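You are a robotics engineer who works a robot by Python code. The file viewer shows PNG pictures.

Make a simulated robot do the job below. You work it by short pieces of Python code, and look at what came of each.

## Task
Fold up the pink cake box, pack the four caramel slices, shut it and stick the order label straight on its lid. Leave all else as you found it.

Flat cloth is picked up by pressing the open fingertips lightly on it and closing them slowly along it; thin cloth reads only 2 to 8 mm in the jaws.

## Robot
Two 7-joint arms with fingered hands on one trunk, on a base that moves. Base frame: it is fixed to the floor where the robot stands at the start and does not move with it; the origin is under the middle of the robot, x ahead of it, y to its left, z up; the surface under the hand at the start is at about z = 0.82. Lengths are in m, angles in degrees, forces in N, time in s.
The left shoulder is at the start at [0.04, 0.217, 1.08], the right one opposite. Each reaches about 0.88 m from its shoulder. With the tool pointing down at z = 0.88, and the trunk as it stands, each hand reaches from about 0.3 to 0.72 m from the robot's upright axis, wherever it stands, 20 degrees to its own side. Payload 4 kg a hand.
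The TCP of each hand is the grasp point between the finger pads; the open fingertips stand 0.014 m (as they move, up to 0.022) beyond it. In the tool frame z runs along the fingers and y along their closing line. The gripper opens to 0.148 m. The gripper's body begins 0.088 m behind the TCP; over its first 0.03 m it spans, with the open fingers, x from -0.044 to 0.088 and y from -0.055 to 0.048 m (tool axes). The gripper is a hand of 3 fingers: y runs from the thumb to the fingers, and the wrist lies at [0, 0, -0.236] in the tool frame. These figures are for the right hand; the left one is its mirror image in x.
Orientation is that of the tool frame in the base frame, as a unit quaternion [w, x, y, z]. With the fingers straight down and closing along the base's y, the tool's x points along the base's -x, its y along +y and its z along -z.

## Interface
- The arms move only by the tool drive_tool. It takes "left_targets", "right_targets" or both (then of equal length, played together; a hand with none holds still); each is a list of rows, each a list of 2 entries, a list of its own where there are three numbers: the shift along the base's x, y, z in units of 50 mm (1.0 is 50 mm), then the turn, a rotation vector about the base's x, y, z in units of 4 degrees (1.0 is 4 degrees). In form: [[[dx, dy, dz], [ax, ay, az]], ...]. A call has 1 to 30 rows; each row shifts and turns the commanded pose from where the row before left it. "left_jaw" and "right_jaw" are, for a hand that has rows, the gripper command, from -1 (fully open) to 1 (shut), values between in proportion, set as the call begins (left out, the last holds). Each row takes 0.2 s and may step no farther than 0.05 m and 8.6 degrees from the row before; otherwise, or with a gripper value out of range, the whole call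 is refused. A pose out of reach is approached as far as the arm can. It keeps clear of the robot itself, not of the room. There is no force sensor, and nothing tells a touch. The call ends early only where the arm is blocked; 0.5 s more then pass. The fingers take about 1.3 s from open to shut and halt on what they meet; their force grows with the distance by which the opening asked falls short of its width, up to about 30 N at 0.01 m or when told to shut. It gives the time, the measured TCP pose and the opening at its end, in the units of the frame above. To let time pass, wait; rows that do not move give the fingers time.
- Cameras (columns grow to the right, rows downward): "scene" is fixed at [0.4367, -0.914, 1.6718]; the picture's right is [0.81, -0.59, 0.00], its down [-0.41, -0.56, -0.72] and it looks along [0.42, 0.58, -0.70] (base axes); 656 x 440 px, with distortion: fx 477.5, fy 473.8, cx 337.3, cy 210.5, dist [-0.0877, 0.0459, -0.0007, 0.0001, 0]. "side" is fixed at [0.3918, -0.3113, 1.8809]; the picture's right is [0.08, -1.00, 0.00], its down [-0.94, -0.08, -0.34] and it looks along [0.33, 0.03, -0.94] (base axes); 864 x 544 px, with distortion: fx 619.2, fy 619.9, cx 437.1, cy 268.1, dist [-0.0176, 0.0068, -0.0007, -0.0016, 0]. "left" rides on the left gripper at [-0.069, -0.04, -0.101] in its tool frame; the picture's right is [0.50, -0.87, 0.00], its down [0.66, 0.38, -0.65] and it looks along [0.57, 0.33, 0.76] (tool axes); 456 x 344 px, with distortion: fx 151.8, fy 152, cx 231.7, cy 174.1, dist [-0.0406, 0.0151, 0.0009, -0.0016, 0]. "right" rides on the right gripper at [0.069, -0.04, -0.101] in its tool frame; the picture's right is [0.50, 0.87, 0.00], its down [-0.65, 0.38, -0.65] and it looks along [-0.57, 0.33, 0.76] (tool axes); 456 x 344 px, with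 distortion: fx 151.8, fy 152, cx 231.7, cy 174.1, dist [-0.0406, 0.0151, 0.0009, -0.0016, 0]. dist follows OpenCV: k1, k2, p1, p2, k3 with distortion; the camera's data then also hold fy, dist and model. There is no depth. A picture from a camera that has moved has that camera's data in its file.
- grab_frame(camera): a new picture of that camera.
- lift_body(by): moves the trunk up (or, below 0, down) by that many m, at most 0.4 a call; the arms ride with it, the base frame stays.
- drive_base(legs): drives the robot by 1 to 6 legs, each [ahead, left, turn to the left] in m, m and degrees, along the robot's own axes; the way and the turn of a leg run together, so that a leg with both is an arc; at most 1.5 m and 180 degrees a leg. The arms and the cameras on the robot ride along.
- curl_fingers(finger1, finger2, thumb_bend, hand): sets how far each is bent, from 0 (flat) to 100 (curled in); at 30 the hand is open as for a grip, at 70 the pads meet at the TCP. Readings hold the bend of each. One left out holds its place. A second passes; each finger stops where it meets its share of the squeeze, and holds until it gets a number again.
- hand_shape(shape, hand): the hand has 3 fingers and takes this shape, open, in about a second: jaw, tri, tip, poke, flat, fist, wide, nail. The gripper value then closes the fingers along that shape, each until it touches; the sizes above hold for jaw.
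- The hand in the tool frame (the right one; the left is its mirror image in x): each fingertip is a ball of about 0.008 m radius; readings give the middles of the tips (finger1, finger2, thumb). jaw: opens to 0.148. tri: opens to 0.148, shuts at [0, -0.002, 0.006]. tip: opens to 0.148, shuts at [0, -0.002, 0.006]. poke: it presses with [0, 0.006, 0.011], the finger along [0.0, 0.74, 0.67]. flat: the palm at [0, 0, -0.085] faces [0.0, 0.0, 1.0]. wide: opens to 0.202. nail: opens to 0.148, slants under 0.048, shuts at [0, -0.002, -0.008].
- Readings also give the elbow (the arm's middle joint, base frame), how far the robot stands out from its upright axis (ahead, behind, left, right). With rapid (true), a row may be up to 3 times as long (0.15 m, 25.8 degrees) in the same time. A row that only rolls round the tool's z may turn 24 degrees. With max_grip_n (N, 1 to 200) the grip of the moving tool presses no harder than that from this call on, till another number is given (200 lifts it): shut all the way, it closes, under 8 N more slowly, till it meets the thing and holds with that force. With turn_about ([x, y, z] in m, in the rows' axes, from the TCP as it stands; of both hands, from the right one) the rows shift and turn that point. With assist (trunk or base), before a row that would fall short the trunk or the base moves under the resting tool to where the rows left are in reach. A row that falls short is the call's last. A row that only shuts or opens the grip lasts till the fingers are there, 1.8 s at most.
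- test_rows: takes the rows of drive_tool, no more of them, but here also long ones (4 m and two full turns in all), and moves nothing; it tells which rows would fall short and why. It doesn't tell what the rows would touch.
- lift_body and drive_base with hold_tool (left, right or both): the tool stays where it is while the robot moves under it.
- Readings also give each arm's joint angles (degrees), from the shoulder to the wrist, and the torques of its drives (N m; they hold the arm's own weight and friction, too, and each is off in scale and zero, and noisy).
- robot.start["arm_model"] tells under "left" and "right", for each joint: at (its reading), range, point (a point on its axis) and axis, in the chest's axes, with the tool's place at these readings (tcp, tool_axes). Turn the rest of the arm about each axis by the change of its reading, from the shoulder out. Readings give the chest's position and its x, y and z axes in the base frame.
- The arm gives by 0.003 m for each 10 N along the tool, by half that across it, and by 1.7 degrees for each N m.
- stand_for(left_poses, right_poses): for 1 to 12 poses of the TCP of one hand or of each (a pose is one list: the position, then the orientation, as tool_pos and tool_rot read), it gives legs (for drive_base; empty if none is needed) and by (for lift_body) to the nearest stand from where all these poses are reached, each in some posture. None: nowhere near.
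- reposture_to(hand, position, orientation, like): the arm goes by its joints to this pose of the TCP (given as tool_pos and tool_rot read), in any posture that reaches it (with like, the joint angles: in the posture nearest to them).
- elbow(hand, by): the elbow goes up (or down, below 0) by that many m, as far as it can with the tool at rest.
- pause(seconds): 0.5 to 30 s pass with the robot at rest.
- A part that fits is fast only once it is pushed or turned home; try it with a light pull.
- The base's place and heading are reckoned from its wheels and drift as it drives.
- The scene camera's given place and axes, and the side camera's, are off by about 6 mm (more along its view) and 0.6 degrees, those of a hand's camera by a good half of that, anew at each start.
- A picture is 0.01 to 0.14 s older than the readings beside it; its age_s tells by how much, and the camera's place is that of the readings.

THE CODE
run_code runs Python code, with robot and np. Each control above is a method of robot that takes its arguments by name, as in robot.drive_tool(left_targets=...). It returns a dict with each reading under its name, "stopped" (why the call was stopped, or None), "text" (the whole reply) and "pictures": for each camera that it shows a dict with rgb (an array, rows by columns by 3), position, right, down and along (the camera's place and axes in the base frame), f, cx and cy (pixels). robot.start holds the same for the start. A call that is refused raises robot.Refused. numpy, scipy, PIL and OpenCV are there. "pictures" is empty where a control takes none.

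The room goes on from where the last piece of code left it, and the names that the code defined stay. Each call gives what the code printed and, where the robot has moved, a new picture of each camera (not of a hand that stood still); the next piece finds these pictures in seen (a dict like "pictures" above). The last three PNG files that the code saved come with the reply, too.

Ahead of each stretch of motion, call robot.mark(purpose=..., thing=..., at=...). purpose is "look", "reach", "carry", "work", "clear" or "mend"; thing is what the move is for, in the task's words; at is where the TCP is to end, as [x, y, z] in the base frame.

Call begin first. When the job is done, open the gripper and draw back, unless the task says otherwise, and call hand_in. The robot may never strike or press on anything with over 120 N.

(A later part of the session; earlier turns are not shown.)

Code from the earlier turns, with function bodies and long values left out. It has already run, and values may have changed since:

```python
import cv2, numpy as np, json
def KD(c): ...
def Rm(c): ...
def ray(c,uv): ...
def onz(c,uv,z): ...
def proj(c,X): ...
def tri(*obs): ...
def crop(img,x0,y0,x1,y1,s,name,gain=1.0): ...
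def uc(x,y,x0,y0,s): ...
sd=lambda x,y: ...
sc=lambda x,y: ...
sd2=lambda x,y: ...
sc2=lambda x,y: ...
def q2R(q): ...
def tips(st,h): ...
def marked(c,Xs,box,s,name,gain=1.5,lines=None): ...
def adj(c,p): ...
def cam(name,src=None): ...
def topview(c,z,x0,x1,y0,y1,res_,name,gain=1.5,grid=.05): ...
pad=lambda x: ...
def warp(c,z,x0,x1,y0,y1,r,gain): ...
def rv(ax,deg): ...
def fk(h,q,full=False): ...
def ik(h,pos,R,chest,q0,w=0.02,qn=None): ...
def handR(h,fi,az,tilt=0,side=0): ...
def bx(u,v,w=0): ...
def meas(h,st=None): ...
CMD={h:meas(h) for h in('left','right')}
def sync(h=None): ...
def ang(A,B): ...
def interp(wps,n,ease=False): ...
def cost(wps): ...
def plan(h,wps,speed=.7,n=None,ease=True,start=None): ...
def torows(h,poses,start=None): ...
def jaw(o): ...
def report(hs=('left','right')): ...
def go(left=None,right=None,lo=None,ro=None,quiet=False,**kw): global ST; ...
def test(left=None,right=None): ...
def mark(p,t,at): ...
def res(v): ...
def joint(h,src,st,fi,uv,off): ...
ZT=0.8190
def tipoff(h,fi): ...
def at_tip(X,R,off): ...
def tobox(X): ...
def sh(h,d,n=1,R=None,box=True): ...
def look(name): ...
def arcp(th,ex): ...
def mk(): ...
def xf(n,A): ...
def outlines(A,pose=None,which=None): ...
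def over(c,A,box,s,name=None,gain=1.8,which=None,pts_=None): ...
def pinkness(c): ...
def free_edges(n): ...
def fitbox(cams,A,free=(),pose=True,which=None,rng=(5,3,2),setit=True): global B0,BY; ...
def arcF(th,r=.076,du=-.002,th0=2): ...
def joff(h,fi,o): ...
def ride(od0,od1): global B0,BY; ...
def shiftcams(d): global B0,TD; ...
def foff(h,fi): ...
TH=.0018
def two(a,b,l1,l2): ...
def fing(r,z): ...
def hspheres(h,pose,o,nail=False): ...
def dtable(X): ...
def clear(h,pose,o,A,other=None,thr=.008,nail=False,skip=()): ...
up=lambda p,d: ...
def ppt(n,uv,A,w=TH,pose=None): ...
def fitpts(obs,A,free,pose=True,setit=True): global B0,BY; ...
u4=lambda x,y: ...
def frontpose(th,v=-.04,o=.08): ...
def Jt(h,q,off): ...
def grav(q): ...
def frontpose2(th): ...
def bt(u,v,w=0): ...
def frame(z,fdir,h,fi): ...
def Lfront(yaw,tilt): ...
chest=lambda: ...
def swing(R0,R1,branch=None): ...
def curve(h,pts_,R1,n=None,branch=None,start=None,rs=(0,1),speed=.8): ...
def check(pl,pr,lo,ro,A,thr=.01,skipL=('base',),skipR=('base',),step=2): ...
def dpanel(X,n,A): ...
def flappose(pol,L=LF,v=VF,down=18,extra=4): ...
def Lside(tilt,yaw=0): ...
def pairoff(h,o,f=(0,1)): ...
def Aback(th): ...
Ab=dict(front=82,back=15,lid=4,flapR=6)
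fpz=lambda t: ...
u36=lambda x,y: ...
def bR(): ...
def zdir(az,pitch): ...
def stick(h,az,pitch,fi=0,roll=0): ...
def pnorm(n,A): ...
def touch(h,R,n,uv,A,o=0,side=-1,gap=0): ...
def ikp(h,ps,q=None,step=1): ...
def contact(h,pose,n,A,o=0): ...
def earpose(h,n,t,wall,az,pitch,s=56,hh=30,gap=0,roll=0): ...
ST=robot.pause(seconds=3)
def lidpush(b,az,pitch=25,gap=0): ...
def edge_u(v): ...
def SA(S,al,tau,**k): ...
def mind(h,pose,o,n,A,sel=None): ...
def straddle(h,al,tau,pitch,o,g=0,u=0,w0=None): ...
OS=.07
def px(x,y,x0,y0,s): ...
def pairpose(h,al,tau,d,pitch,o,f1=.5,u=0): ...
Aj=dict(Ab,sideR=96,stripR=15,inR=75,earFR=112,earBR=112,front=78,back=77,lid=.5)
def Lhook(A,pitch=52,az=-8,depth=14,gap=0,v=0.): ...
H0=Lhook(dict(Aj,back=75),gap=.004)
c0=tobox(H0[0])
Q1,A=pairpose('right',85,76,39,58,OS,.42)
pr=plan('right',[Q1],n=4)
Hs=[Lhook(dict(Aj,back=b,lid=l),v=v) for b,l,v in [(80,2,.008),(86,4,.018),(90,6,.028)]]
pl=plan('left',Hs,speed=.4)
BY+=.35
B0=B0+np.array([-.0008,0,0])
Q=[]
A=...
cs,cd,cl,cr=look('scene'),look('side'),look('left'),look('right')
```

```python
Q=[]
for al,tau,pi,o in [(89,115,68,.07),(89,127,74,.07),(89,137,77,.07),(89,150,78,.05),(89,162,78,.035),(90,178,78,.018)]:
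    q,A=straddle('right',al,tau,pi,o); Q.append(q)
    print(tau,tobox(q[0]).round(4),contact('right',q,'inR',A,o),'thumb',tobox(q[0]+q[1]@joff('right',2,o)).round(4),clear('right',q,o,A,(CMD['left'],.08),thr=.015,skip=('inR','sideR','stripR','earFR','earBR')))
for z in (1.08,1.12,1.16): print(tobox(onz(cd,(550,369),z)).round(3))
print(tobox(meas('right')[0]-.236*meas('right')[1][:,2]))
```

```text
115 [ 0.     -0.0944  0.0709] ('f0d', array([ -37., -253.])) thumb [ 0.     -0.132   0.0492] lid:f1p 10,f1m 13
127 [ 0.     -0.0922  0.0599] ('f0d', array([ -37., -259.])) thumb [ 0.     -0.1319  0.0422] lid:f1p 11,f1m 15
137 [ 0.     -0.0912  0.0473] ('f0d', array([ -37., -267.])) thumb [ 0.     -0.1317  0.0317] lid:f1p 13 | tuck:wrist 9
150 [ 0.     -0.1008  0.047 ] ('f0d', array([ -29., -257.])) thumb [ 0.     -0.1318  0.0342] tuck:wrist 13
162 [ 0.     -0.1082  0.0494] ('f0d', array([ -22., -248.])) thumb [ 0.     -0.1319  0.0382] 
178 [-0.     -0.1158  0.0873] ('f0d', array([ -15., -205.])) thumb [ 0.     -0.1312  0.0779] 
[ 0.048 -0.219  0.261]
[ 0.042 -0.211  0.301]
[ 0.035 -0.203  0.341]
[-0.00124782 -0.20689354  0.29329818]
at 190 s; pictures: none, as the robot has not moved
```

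```python
Q=[straddle('right',al,tau,pi,o)[0] for al,tau,pi,o in [(89,115,68,.07),(89,127,75,.07),(89,137,80,.07)]]
Q=[up(q,[0,0,-.002]) for q in Q]
qb,A=straddle('right',89,160,83,.036); qb=(bx(0,tobox(qb[0])[1],.043),qb[1])
mark('work','pink cake box right inner wall',qb[0])
ok=go(None,plan('right',Q,n=5))
err=meas('right')[0]-CMD['right'][0]
if ok and np.linalg.norm(err)<.006:
    go(None,plan('right',[qb],n=2,ease=False),ro=.036,max_grip_n=15)
cs,cd,cl,cr=look('scene'),look('side'),look('left'),look('right')
over(cr,A,(150,0,400,220),6,'b.png',gain=2.2); over(cd,A,(400,350,500,520),6,'c.png'); over(cl,A,(130,130,300,290),7,'a.png',gain=2.2)
```

```text
right pos [ 0.4712 -0.322   0.8862] err [ 2.1  2.4 21.6] ang 2.5 open 0.0745 bend [50.0, 51.0, 50.0] q [89.9, 39.0, -83.2, 106.3, -115.4, 102.7, 120.9] 
   tips [[0.036, 0.0275, 0.0036], [-0.0364, 0.0266, 0.0044], [0.0006, -0.0444, 0.0057]] tq [-0.51, -1.22, -5.47, 0.46, -1.12, 0.4, -0.05]
at 191 s; pictures: scene, right, side, b.png, c.png, a.png
```

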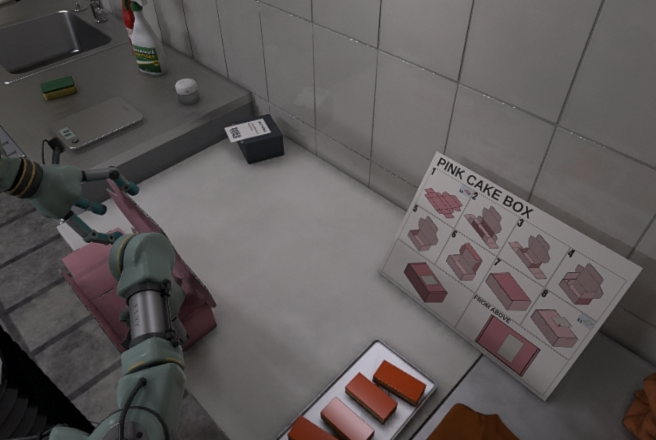

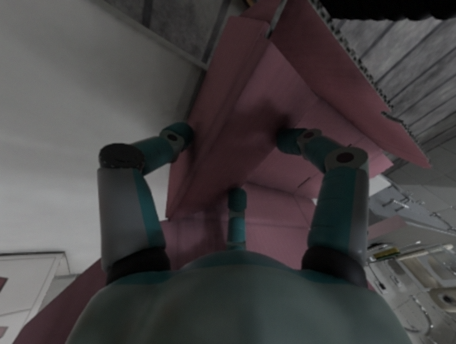

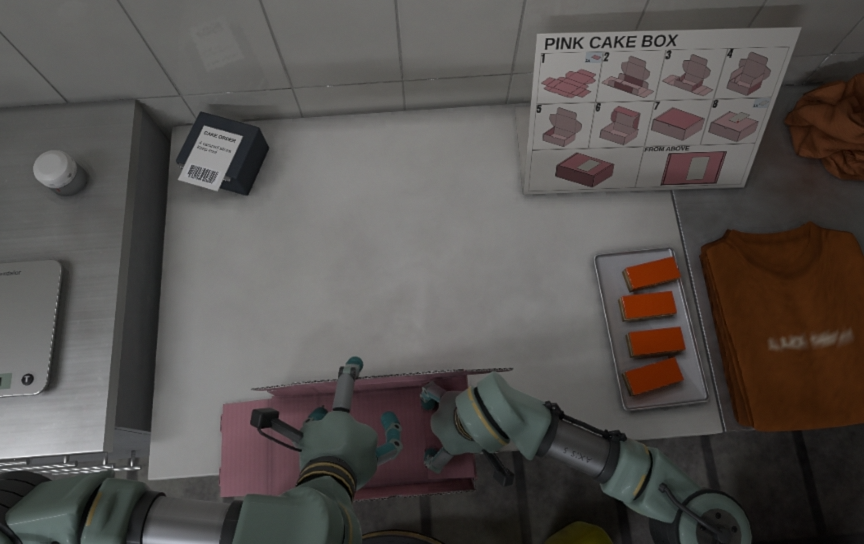

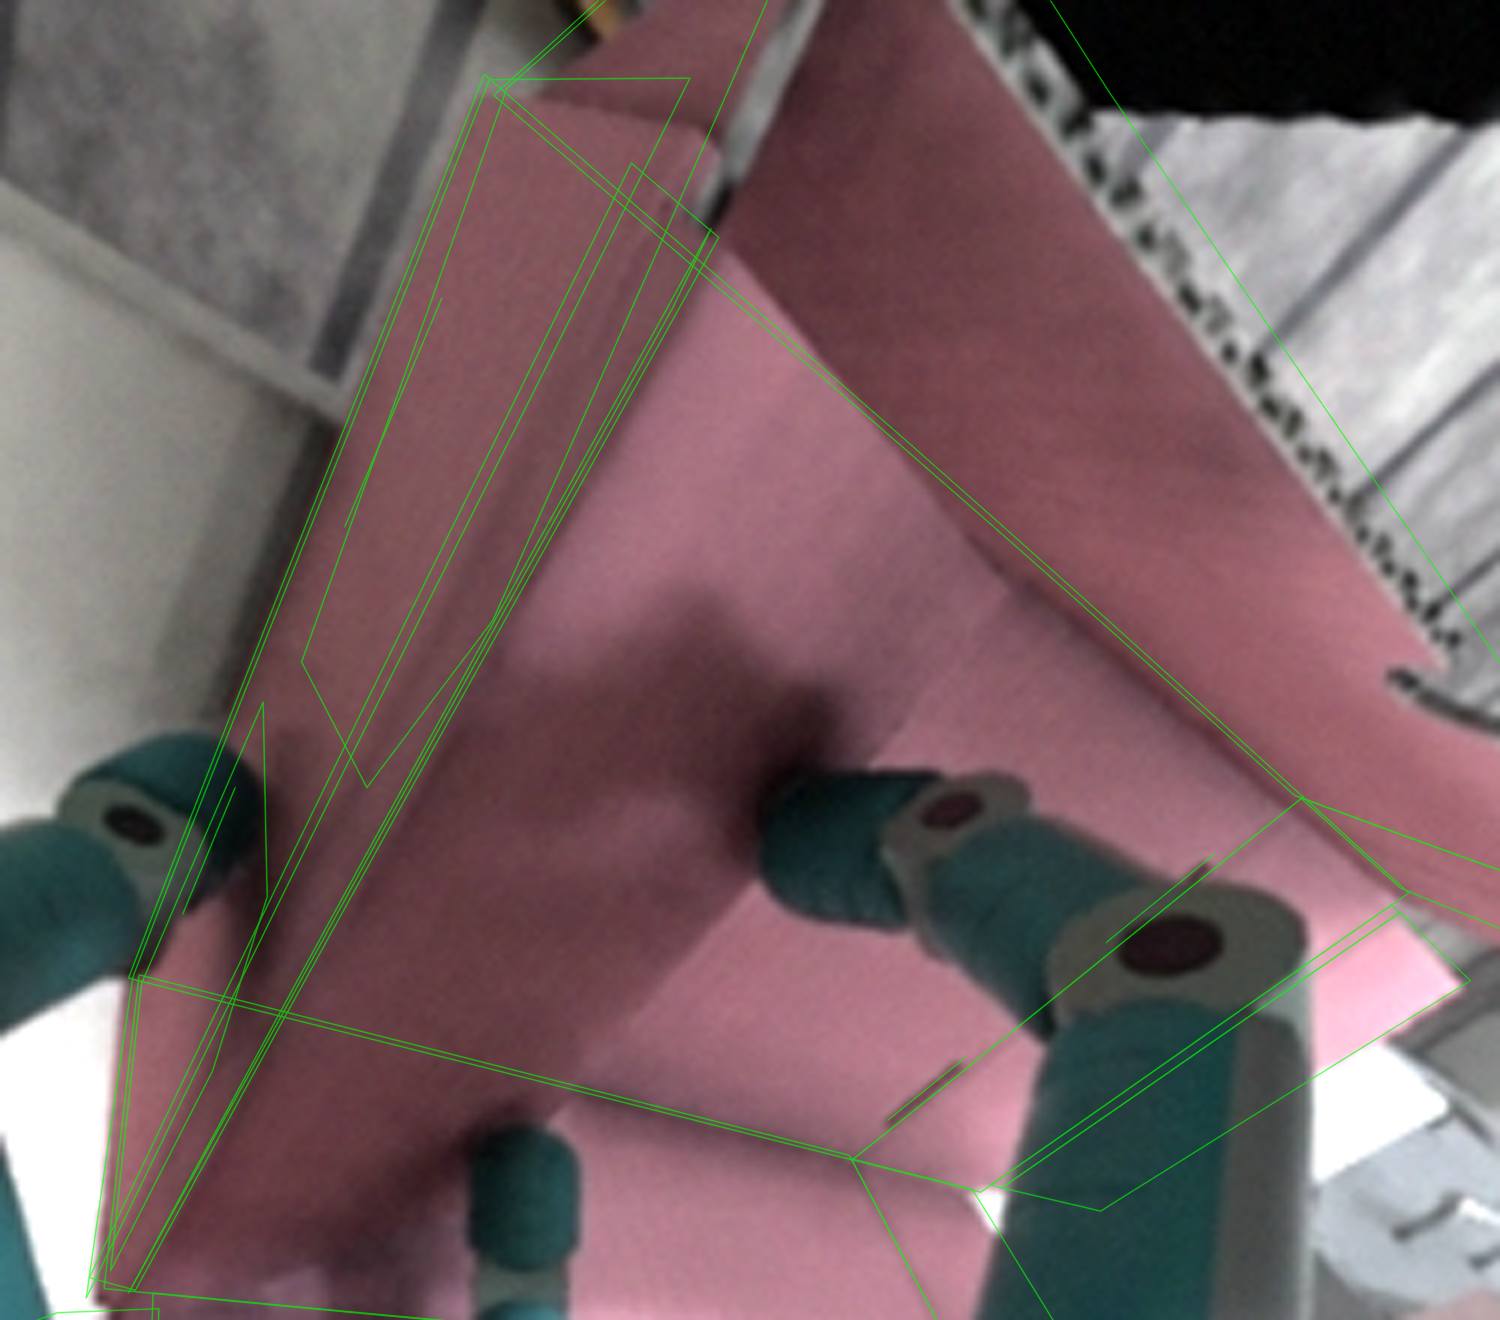

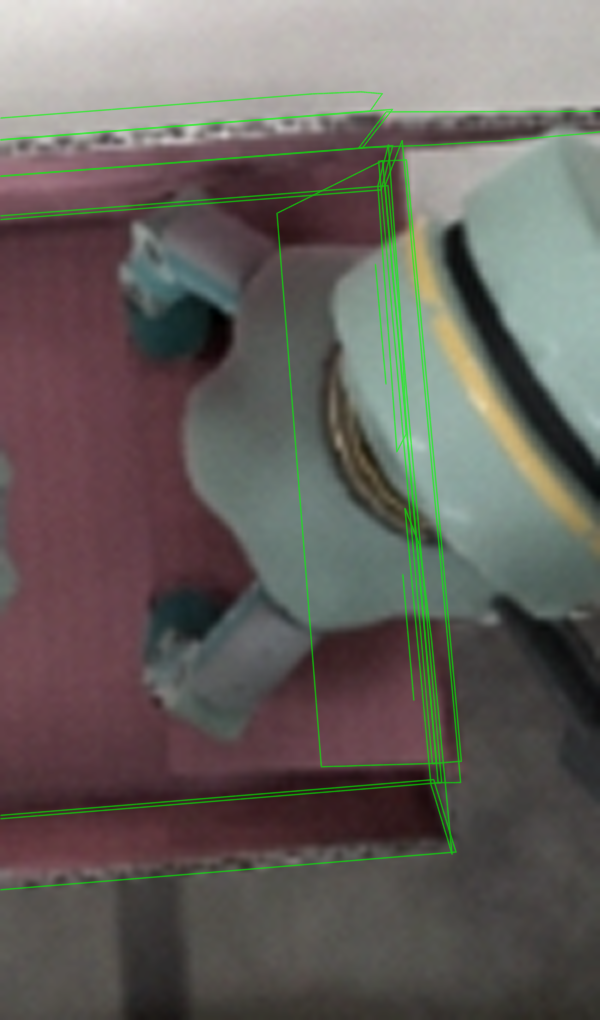

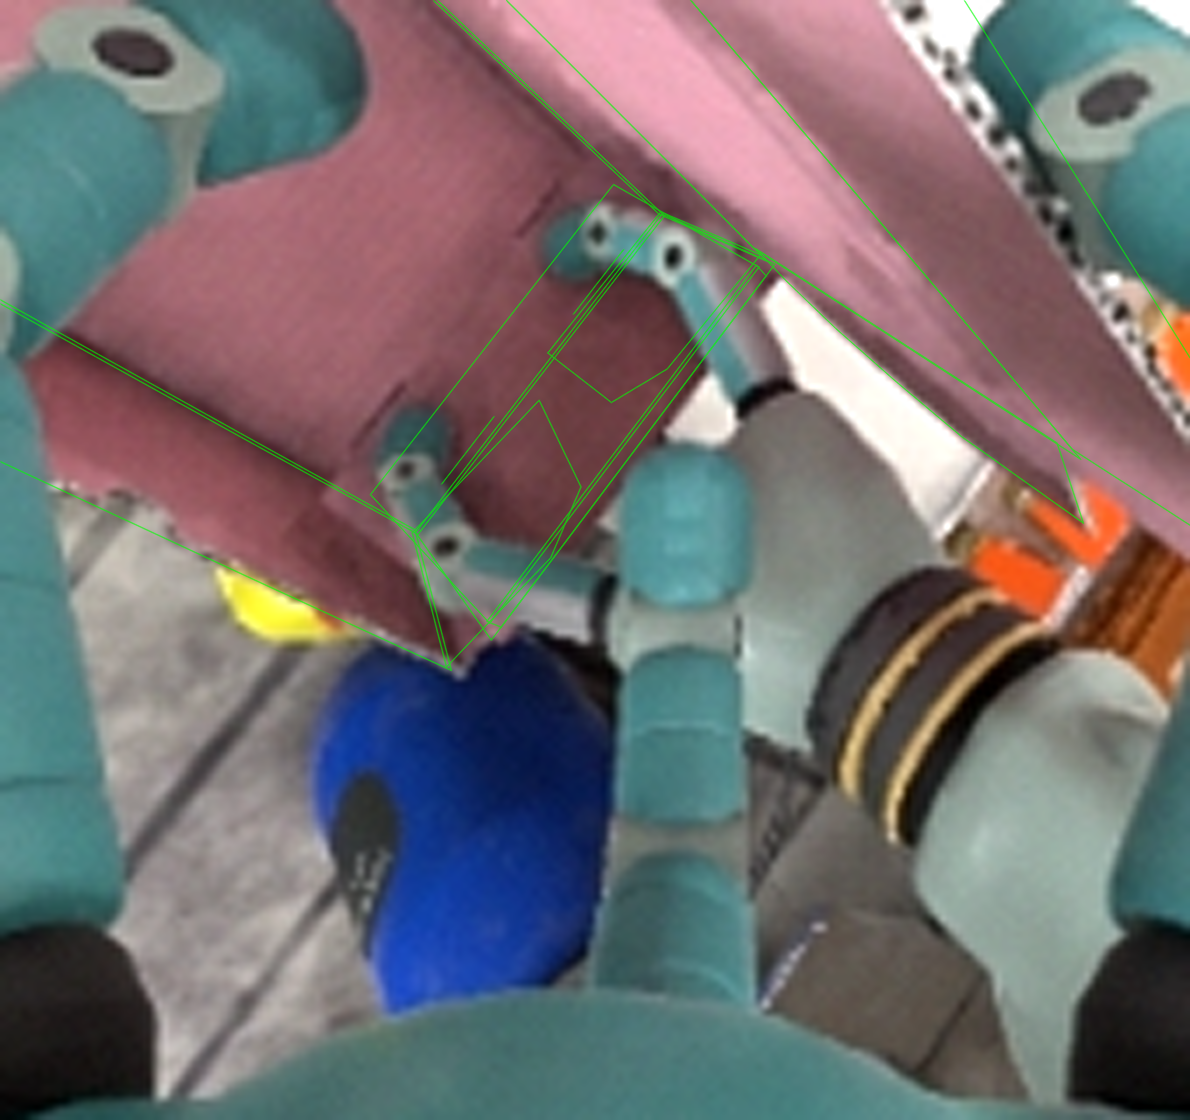

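```python
def corner(h,o,tau,d,pitch,wF,uF=None,uI=None,al=89,f1=.42,front=88,dz=-.002,fF=0,fI=1):
    """finger fI on the inner wall, finger fF at the front wall, thumb outside the outer wall"""
    S=h[0].upper(); sg=-1 if S=='R' else 1; A=dict(Ab,front=front,**{'side'+S:al,'strip'+S:tau*f1,'in'+S:tau*(1-f1)})
    R0=stick(h,-sg*90,min(pitch,89.99),2); X=tobox(ppt('in'+S,[(0,sg*(208+d))],A,TH/2)-pnorm('in'+S,A)*.0092)
    ch=np.linalg.norm(joff(h,0,o)-joff(h,1,o)); ro=np.degrees(np.arcsin((X[2]-wF)/ch))
    R=rv(bR()[:,1],-ro)@R0; off=bR().T@R@(joff(h,fF,o)-joff(h,fI,o))
    X[0]=uI if uF is None else uF-off[0]
    return (bx(*X)-R@joff(h,fI,o)+[0,0,dz],R),A
def tipsof(h,ps,o): return [tobox(ps[0]+ps[1]@joff(h,i,o)).round(3).tolist() for i in range(3)]
S0,A=pairpose('right',88.5,100,50,68,.07,.4); print(tipsof('right',S0,.07))
SS=[(.148,98,50,68,.099,None,.029,78),(.148,98,50,68,.063,None,.027,78),(.11,100,50,66,.063,-.096,None,84),(.07,108,50,68,.062,-.089,None,90),(.07,122,57,75,.055,-.089,None,90),(.07,136,65,80,.045,-.089,None,90),(.036,160,46,83,.042,-.089,None,90),(.019,179,42,84,.04,-.089,None,90)]
CP=[]
for o,tau,d,pi,wF,uF,uI,fr in SS:
    q,A=corner('right',o,tau,d,pi,wF,uF,uI,front=fr,f1=.42 if tau<115 else .5); CP.append(q)
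    print(o,tau,tipsof('right',q,o),clear('right',q,o,A,(CMD['left'],.08),thr=.008))
for q,e in ikp('right',[S0]+CP): print(q,e)
```

```text
[[-0.037, -0.069, 0.085], [0.037, -0.069, 0.085], [-0.0, -0.128, 0.061]]
0.148 98 [[-0.113, -0.068, 0.097], [0.029, -0.068, 0.086], [-0.045, -0.182, 0.046]] inR:f1d -2
0.148 98 [[-0.113, -0.068, 0.061], [0.027, -0.068, 0.086], [-0.035, -0.182, 0.028]] inR:f1d -2
0.11 100 [[-0.096, -0.068, 0.061], [0.011, -0.068, 0.084], [-0.034, -0.154, 0.035]] front:f0d 0 | inR:f1d -2
0.07 108 [[-0.089, -0.068, 0.06], [-0.016, -0.068, 0.077], [-0.047, -0.127, 0.045]] front:f0d -0 | earFR:f2d -1 | sideR:f2d -5 | inR:f1d -2
0.07 122 [[-0.089, -0.063, 0.053], [-0.015, -0.063, 0.06], [-0.05, -0.126, 0.04]] front:f0d -0 | earFR:f2d -3 | sideR:f2d -6 | inR:f0d 6,f1d -2
0.07 136 [[-0.089, -0.064, 0.043], [-0.015, -0.064, 0.041], [-0.052, -0.128, 0.031]] front:f0d -0 | earFR:f2d -1 | sideR:f2d -4 | inR:f1d -1
0.036 160 [[-0.089, -0.091, 0.04], [-0.044, -0.091, 0.039], [-0.067, -0.13, 0.035]] front:f0d -0,f2d 7 | earFR:f2d 1 | sideR:f2d -2 | inR:f1d -1
0.019 179 [[-0.089, -0.105, 0.038], [-0.059, -0.105, 0.036], [-0.074, -0.131, 0.034]] front:f0d -0,f2d 4 | earFR:f1d 5,f2d 2 | sideR:f2d -0 | inR:f1m 6,f1d -0,f2d 8
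[  86.   43.  -77.  104. -108.   98.  116.] 0.0
[  85.   48.  -77.  110. -105.  101.  118.] 0.0
[  81.   53.  -75.  123. -116.   90.  126.] 0.0
[  80.   53.  -74.  124. -117.   87.  128.] 0.0
[  81.   52.  -75.  128. -120.   89.  133.] 0.0
[  85.   45.  -80.  122. -119.   98.  131.] 0.0001
[  87.   41.  -84.  116. -117.  104.  128.] 0.0
[  89.   43.  -86.  120. -119.  106.  129.] 0.0
[  89.   44.  -87.  119. -118.  107.  127.] 0.0
at 191 s; pictures: none, as the robot has not moved
```

```python
mark('mend','pink cake box front wall',CP[1][0])
go(None,plan('right',[S0],n=3))
go(None,plan('right',[CP[0]],n=4,ease=False),ro=.148)
cs,cd,cl,cr=look('scene'),look('side'),look('left'),look('right')
A=corner('right',*SS[0][:5],None,.029,front=77)[1]
print(tobox(np.array(tips(ST,'right'))).round(4))
over(cr,A,(100,0,456,280),4,'b.png',gain=2.2); over(cd,A,(380,350,520,540),6,'c.png'); over(cl,A,(130,130,300,290),7,'a.png',gain=2.2)
```

```text
right pos [ 0.4677 -0.3237  0.9018] err [-1.4  1.   0.3] ang 0.4 open 0.0601 bend [54.0, 54.0, 54.0] q [86.0, 43.9, -76.6, 106.6, -108.4, 98.2, 118.3] 
   tips [[0.0319, 0.0195, 0.0058], [-0.0315, 0.0194, 0.005], [0.0005, -0.0389, 0.0059]] tq [13.02, 0.33, 4.31, 1.17, 0.36, 0.0, 0.12]
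right pos [ 0.4286 -0.3473  0.9027] err [-1.3  1.3  1.9] ang 0.6 open 0.1483 bend [30.0, 23.0, 25.0] q [85.5, 48.4, -75.9, 112.7, -105.8, 100.7, 120.0] 
   tips [[0.071, 0.0407, 0.0058], [-0.0785, 0.045, 0.0033], [0.0, -0.0824, 0.006]] tq [11.41, 0.14, 3.83, 0.56, 0.38, 0.09, 0.03]
[[-0.1136 -0.0663  0.0983]
 [ 0.0359 -0.064   0.0921]
 [-0.0465 -0.1807  0.0474]]
at 195 s; pictures: scene, right, side, b.png, c.png, a.png
```

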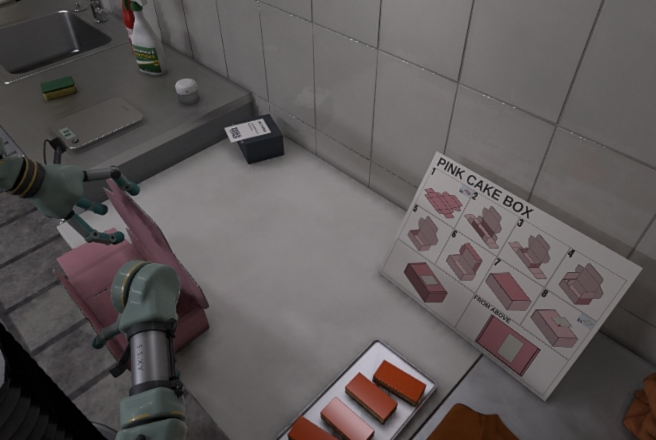

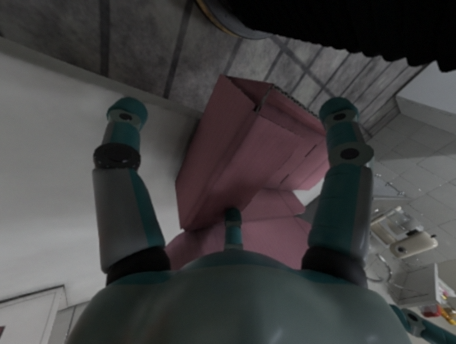

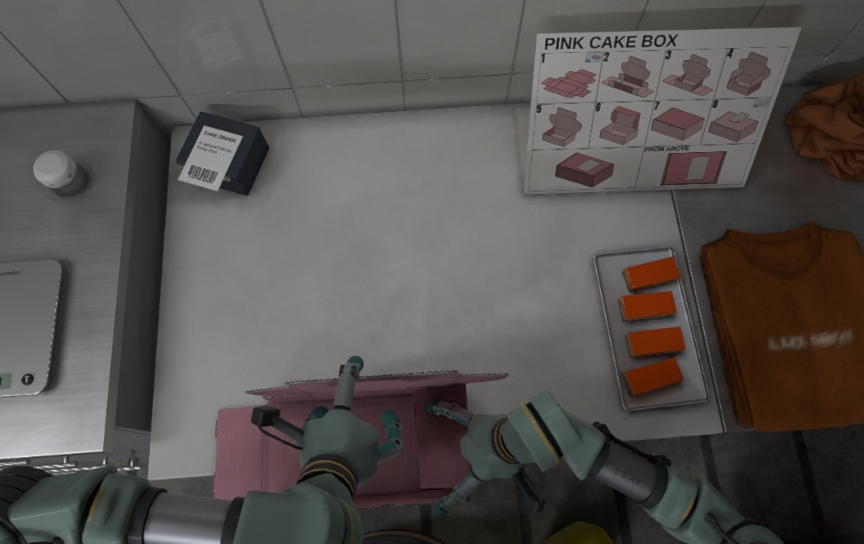

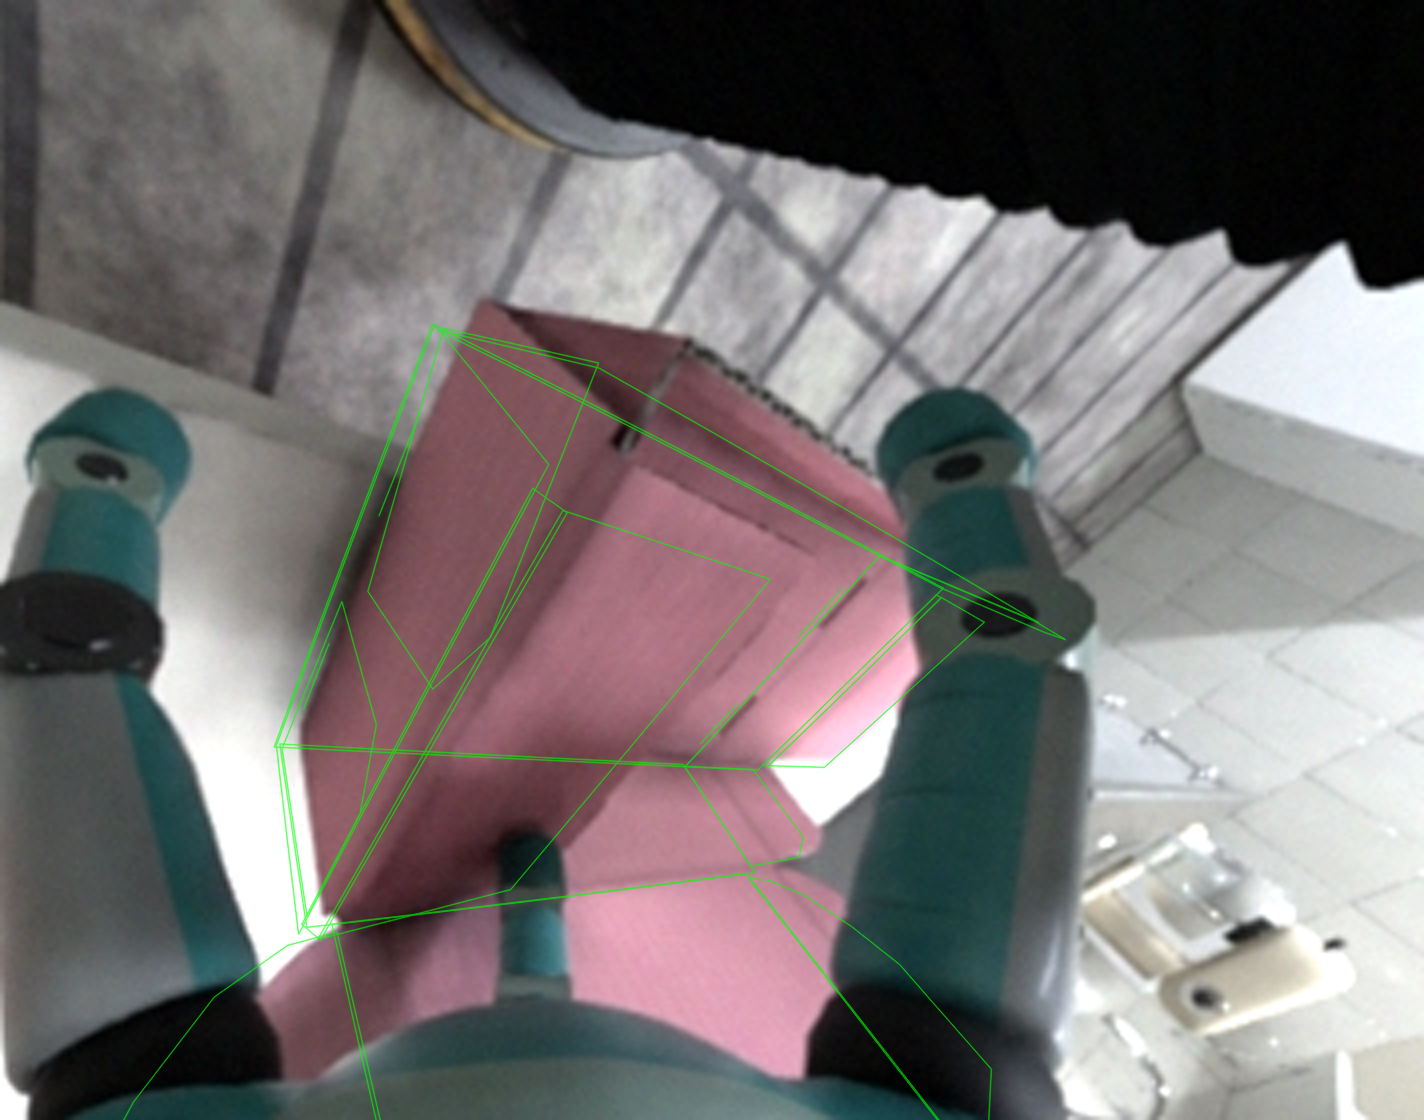

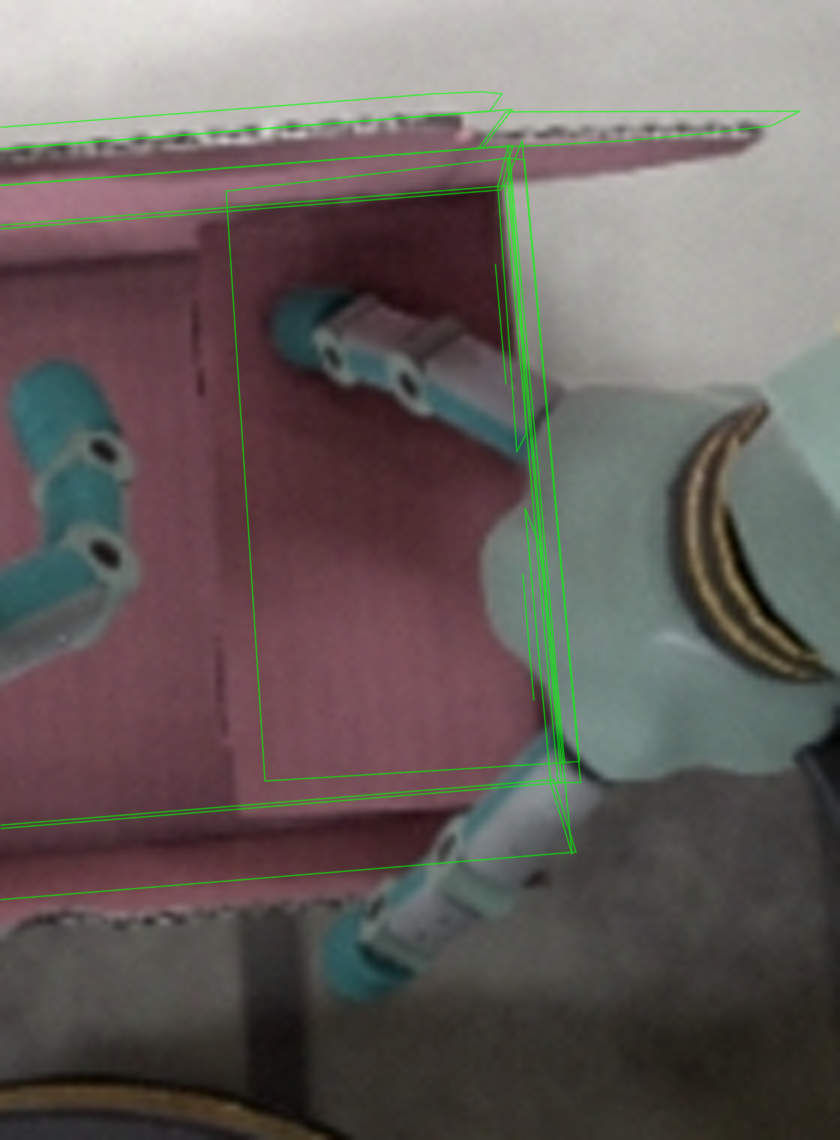

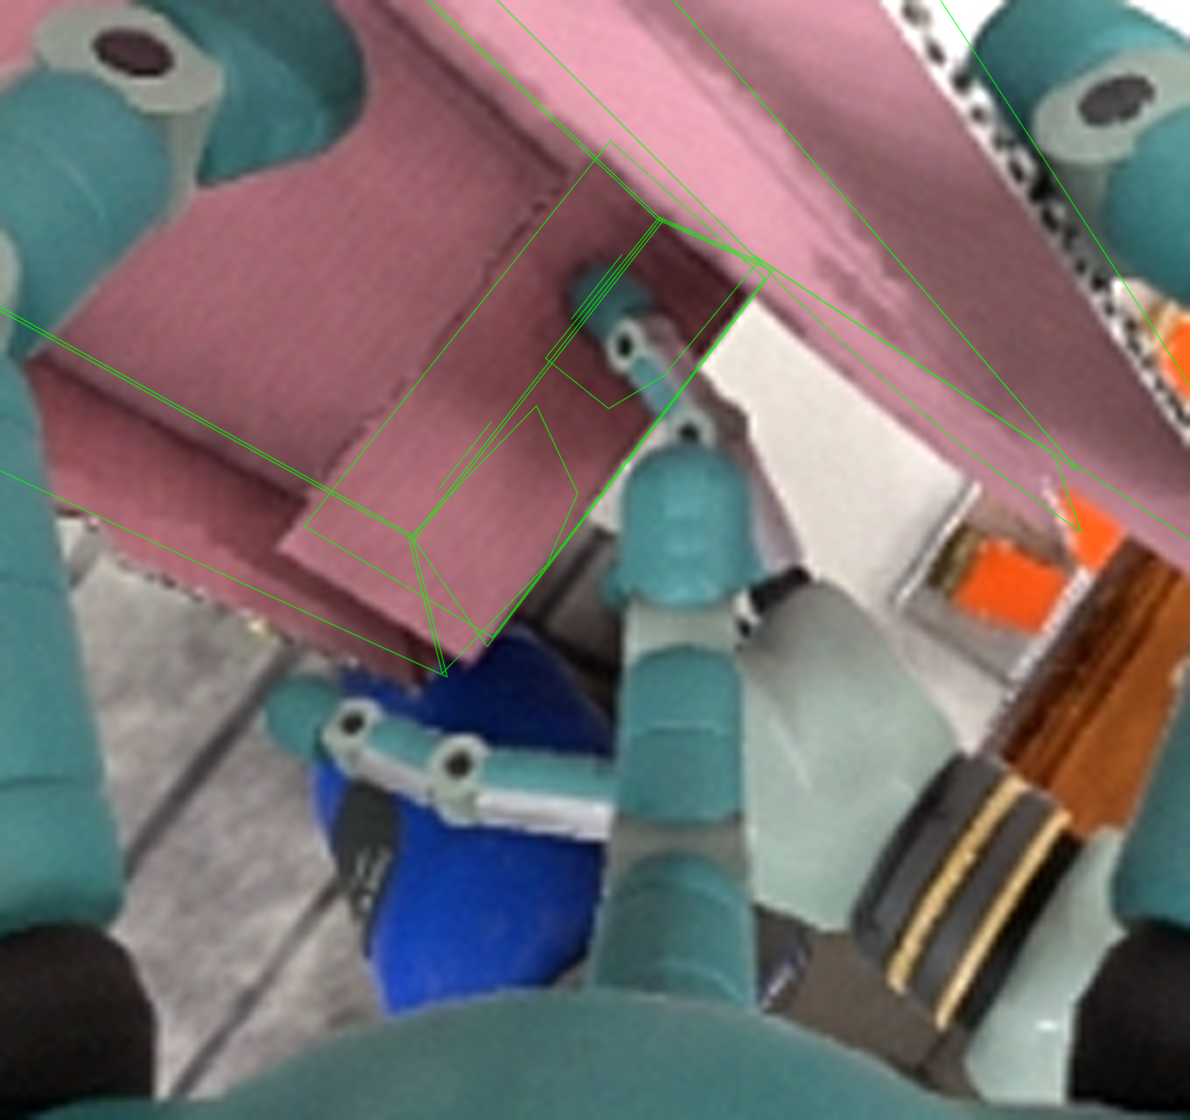

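```python
A=dict(Ab,sideR=89,stripR=30,inR=68,front=78,back=88,lid=5)
obs=[(cr,'sideR',(-80,-122),px(482,298,100,0,4)),(cr,'sideR',(80,-122),px(302,718,100,0,4)),(cr,'sideR',(80,-200.5),px(323,912,100,0,4)),(cr,'front',(-156,-120),px(690,342,100,0,4)),(cr,'inR',(-73.5,-283),px(820,555,100,0,4)),
(cd,'inR',(73.5,-283),px(200,228,380,350,6)),(cd,'inR',(-73.5,-283),px(238,815,380,350,6)),(cd,'inL',(73.5,283),(217.5,408.5)),(cd,'inL',(-73.5,283),(214,497.5)),(cl,'inR',(-73.5,-283),px(278,550,130,130,7)),(cl,'front',(-156,-120),px(415,690,130,130,7))]
fitpts(obs,A,['sideR','inR','front'],pose=True)
fitbox([cs,cd],A,free=(),pose=True,which=['sideL','inL','stripL'],setit=False)
fitbox([cs,cd],A,free=('back','lid'),pose=False,which=['back','lid','tuck','flapL','flapR','earBL'],setit=False)
print(tobox(np.array(tips(ST,'right'))).round(4), edge_u(-.1), edge_u(.28))
over(cr,A,(100,0,456,280),4,'b.png',gain=2.2); over(cd,A,(200,340,540,540),4,'c.png'); over(cs,A,(30,160,250,400),5,'a.png')
```

```text
pts [ 0.4438 -0.2269  8.4168] {'sideR': np.float64(87.0), 'inR': np.float64(69.2), 'front': np.float64(78.9)} res [1.2 2.3 0.5 2.8 1.2 1.6 1.7 2.  2.6 2.  1.6]
fit 58 rms 0.77 [ 0.4454 -0.2264  9.8968] ()
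fit 287 rms 1.07 [ 0.4438 -0.2269  8.4169 81.5683 16.7594] ('back', 'lid')
[[-0.1032 -0.0776  0.0983]
 [ 0.0462 -0.0732  0.0921]
 [-0.0344 -0.1911  0.0474]] -0.028748547123852757 -0.03398035942678768
at 195 s; pictures: b.png, c.png, a.png
```

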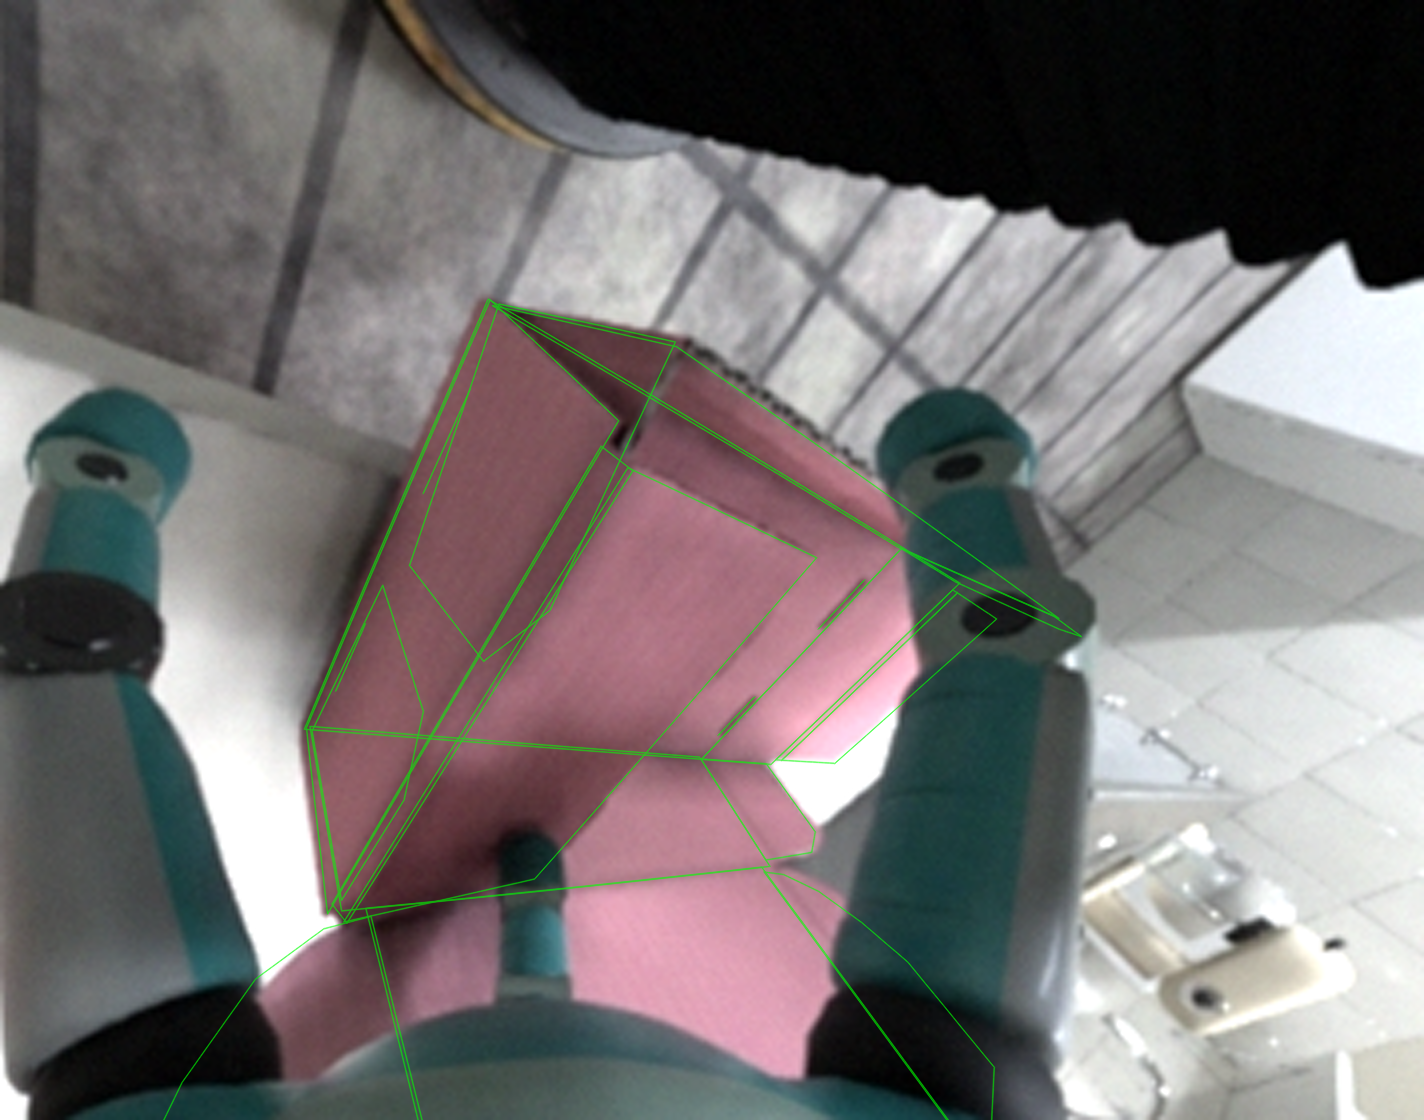

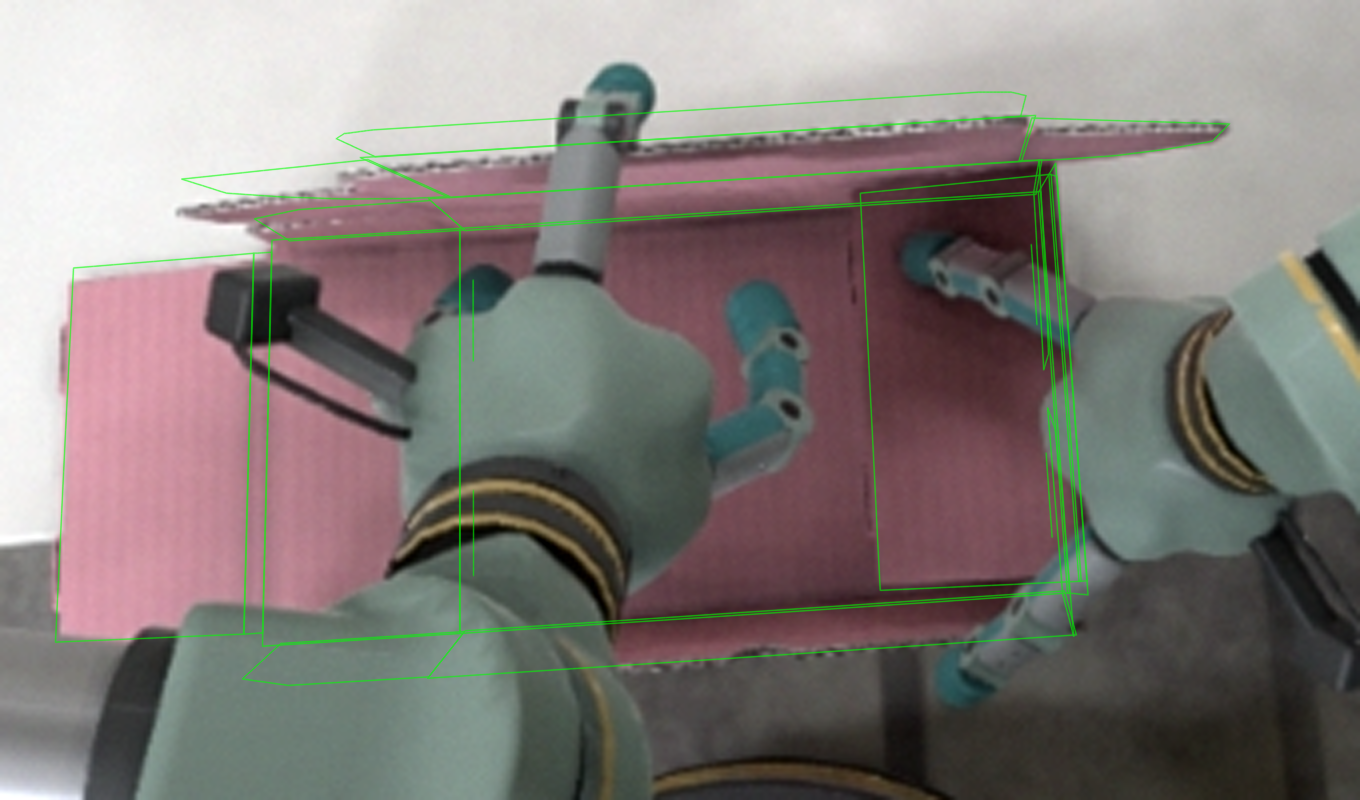

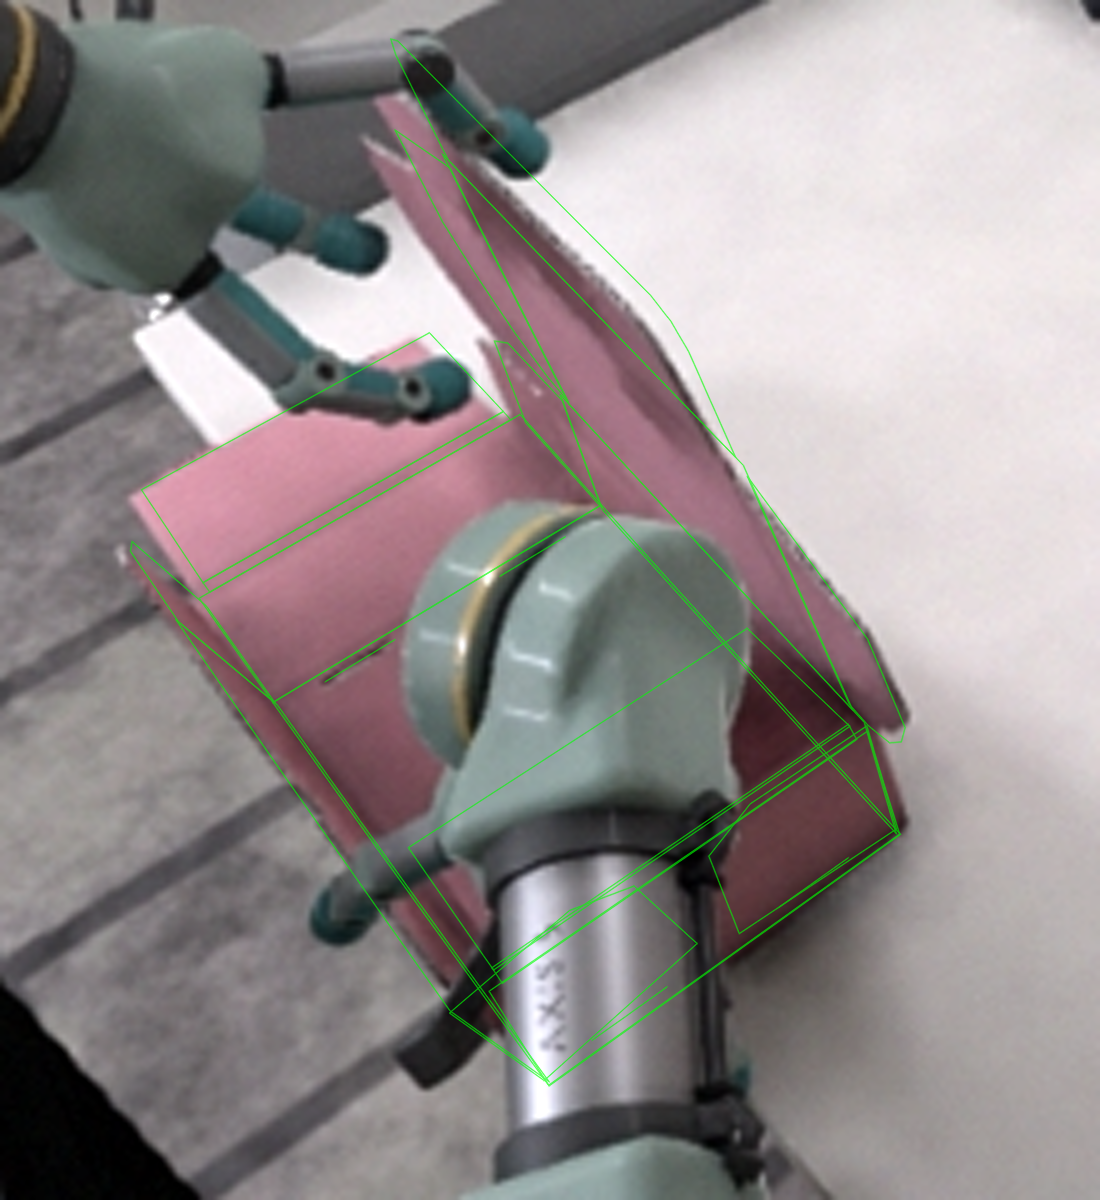

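```python
B0=np.array([.4445,-.2268,ZT]); BY=9.4
def cornerT(h,o,tau,pitch,wF,uF,front=90,f1=.5,g=.0005,al=89):
    for d in np.arange(70,25,-.5):
        q,A=corner(h,o,tau,d,pitch,wF,uF,front=front,f1=f1,al=al)
        if mind(h,q,o,'side'+h[0].upper(),A,('f2',))>=g and abs(tobox(q[0]+q[1]@joff(h,2,o))[1])>.125: break
    return q,A,d
print(tobox(np.array(tips(ST,'right'))).round(4))
q1a,A=corner('right',.148,98,45,68,.088,-.111,front=78); q1,A=corner('right',.148,100,45,68,.064,-.110,front=78)
q2,A=corner('right',.11,101,45,66,.064,-.097,front=84)
q3,A,d=cornerT('right',.07,106,66,.063,-.090,f1=.42); print(d)
for q,o in((q1a,.148),(q1,.148),(q2,.11),(q3,.07)): print(tipsof('right',q,o))
Hn=up(CMD['left'],[-.008,.004,0])
mark('mend','pink cake box front wall',q3[0])
go(plan('left',[Hn],n=3),plan('right',[q1a,q1],n=4))
cs,cd,cl,cr=look('scene'),look('side'),look('left'),look('right')
A=corner('right',.148,100,45,68,.064,-.110,front=78)[1]; print(tobox(np.array(tips(ST,'right'))).round(4))
over(cr,A,(100,0,456,280),4,'b.png',gain=2.2); over(cd,A,(380,350,520,540),6,'c.png')
```

```text
[[-0.1052 -0.0758  0.0983]
 [ 0.0442 -0.074   0.0921]
 [-0.0384 -0.1905  0.0474]]
43.5
[[-0.111, -0.073, 0.086], [0.031, -0.073, 0.087], [-0.04, -0.187, 0.04]]
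[[-0.11, -0.073, 0.062], [0.03, -0.073, 0.085], [-0.032, -0.187, 0.028]]
[[-0.097, -0.072, 0.062], [0.01, -0.072, 0.084], [-0.036, -0.159, 0.036]]
[[-0.09, -0.074, 0.061], [-0.018, -0.074, 0.08], [-0.047, -0.133, 0.045]]
left pos [ 0.4694 -0.1952  1.0827] err [ 2.  -0.1  0.8] ang 0.5 open 0.0803 bend [48.0, 49.0, 48.0] q [121.4, 15.9, -88.9, 113.9, -131.2, 108.3, 60.3] 
   tips [[-0.0421, 0.0234, 0.0061], [0.0412, 0.0239, 0.006], [-0.0001, -0.0477, 0.005]] tq [13.71, 2.15, 5.36, -0.99, -0.17, -0.37, -0.1]
right pos [ 0.4243 -0.3428  0.885 ] err [-0.8  1.6  2.1] ang 0.2 open 0.1477 bend [30.0, 30.0, 30.0] q [81.1, 52.5, -74.2, 125.4, -116.4, 90.8, 128.9] 
   tips [[0.071, 0.0407, 0.0058], [-0.0696, 0.0408, 0.0063], [0.0, -0.0824, 0.006]] tq [10.47, 0.91, 4.02, 1.11, 0.16, -0.16, 0.11]
[[-0.1105 -0.0712  0.064 ]
 [ 0.0282 -0.071   0.0869]
 [-0.0328 -0.1852  0.03  ]]
at 196 s; pictures: scene, right, left, side, b.png, c.png
```

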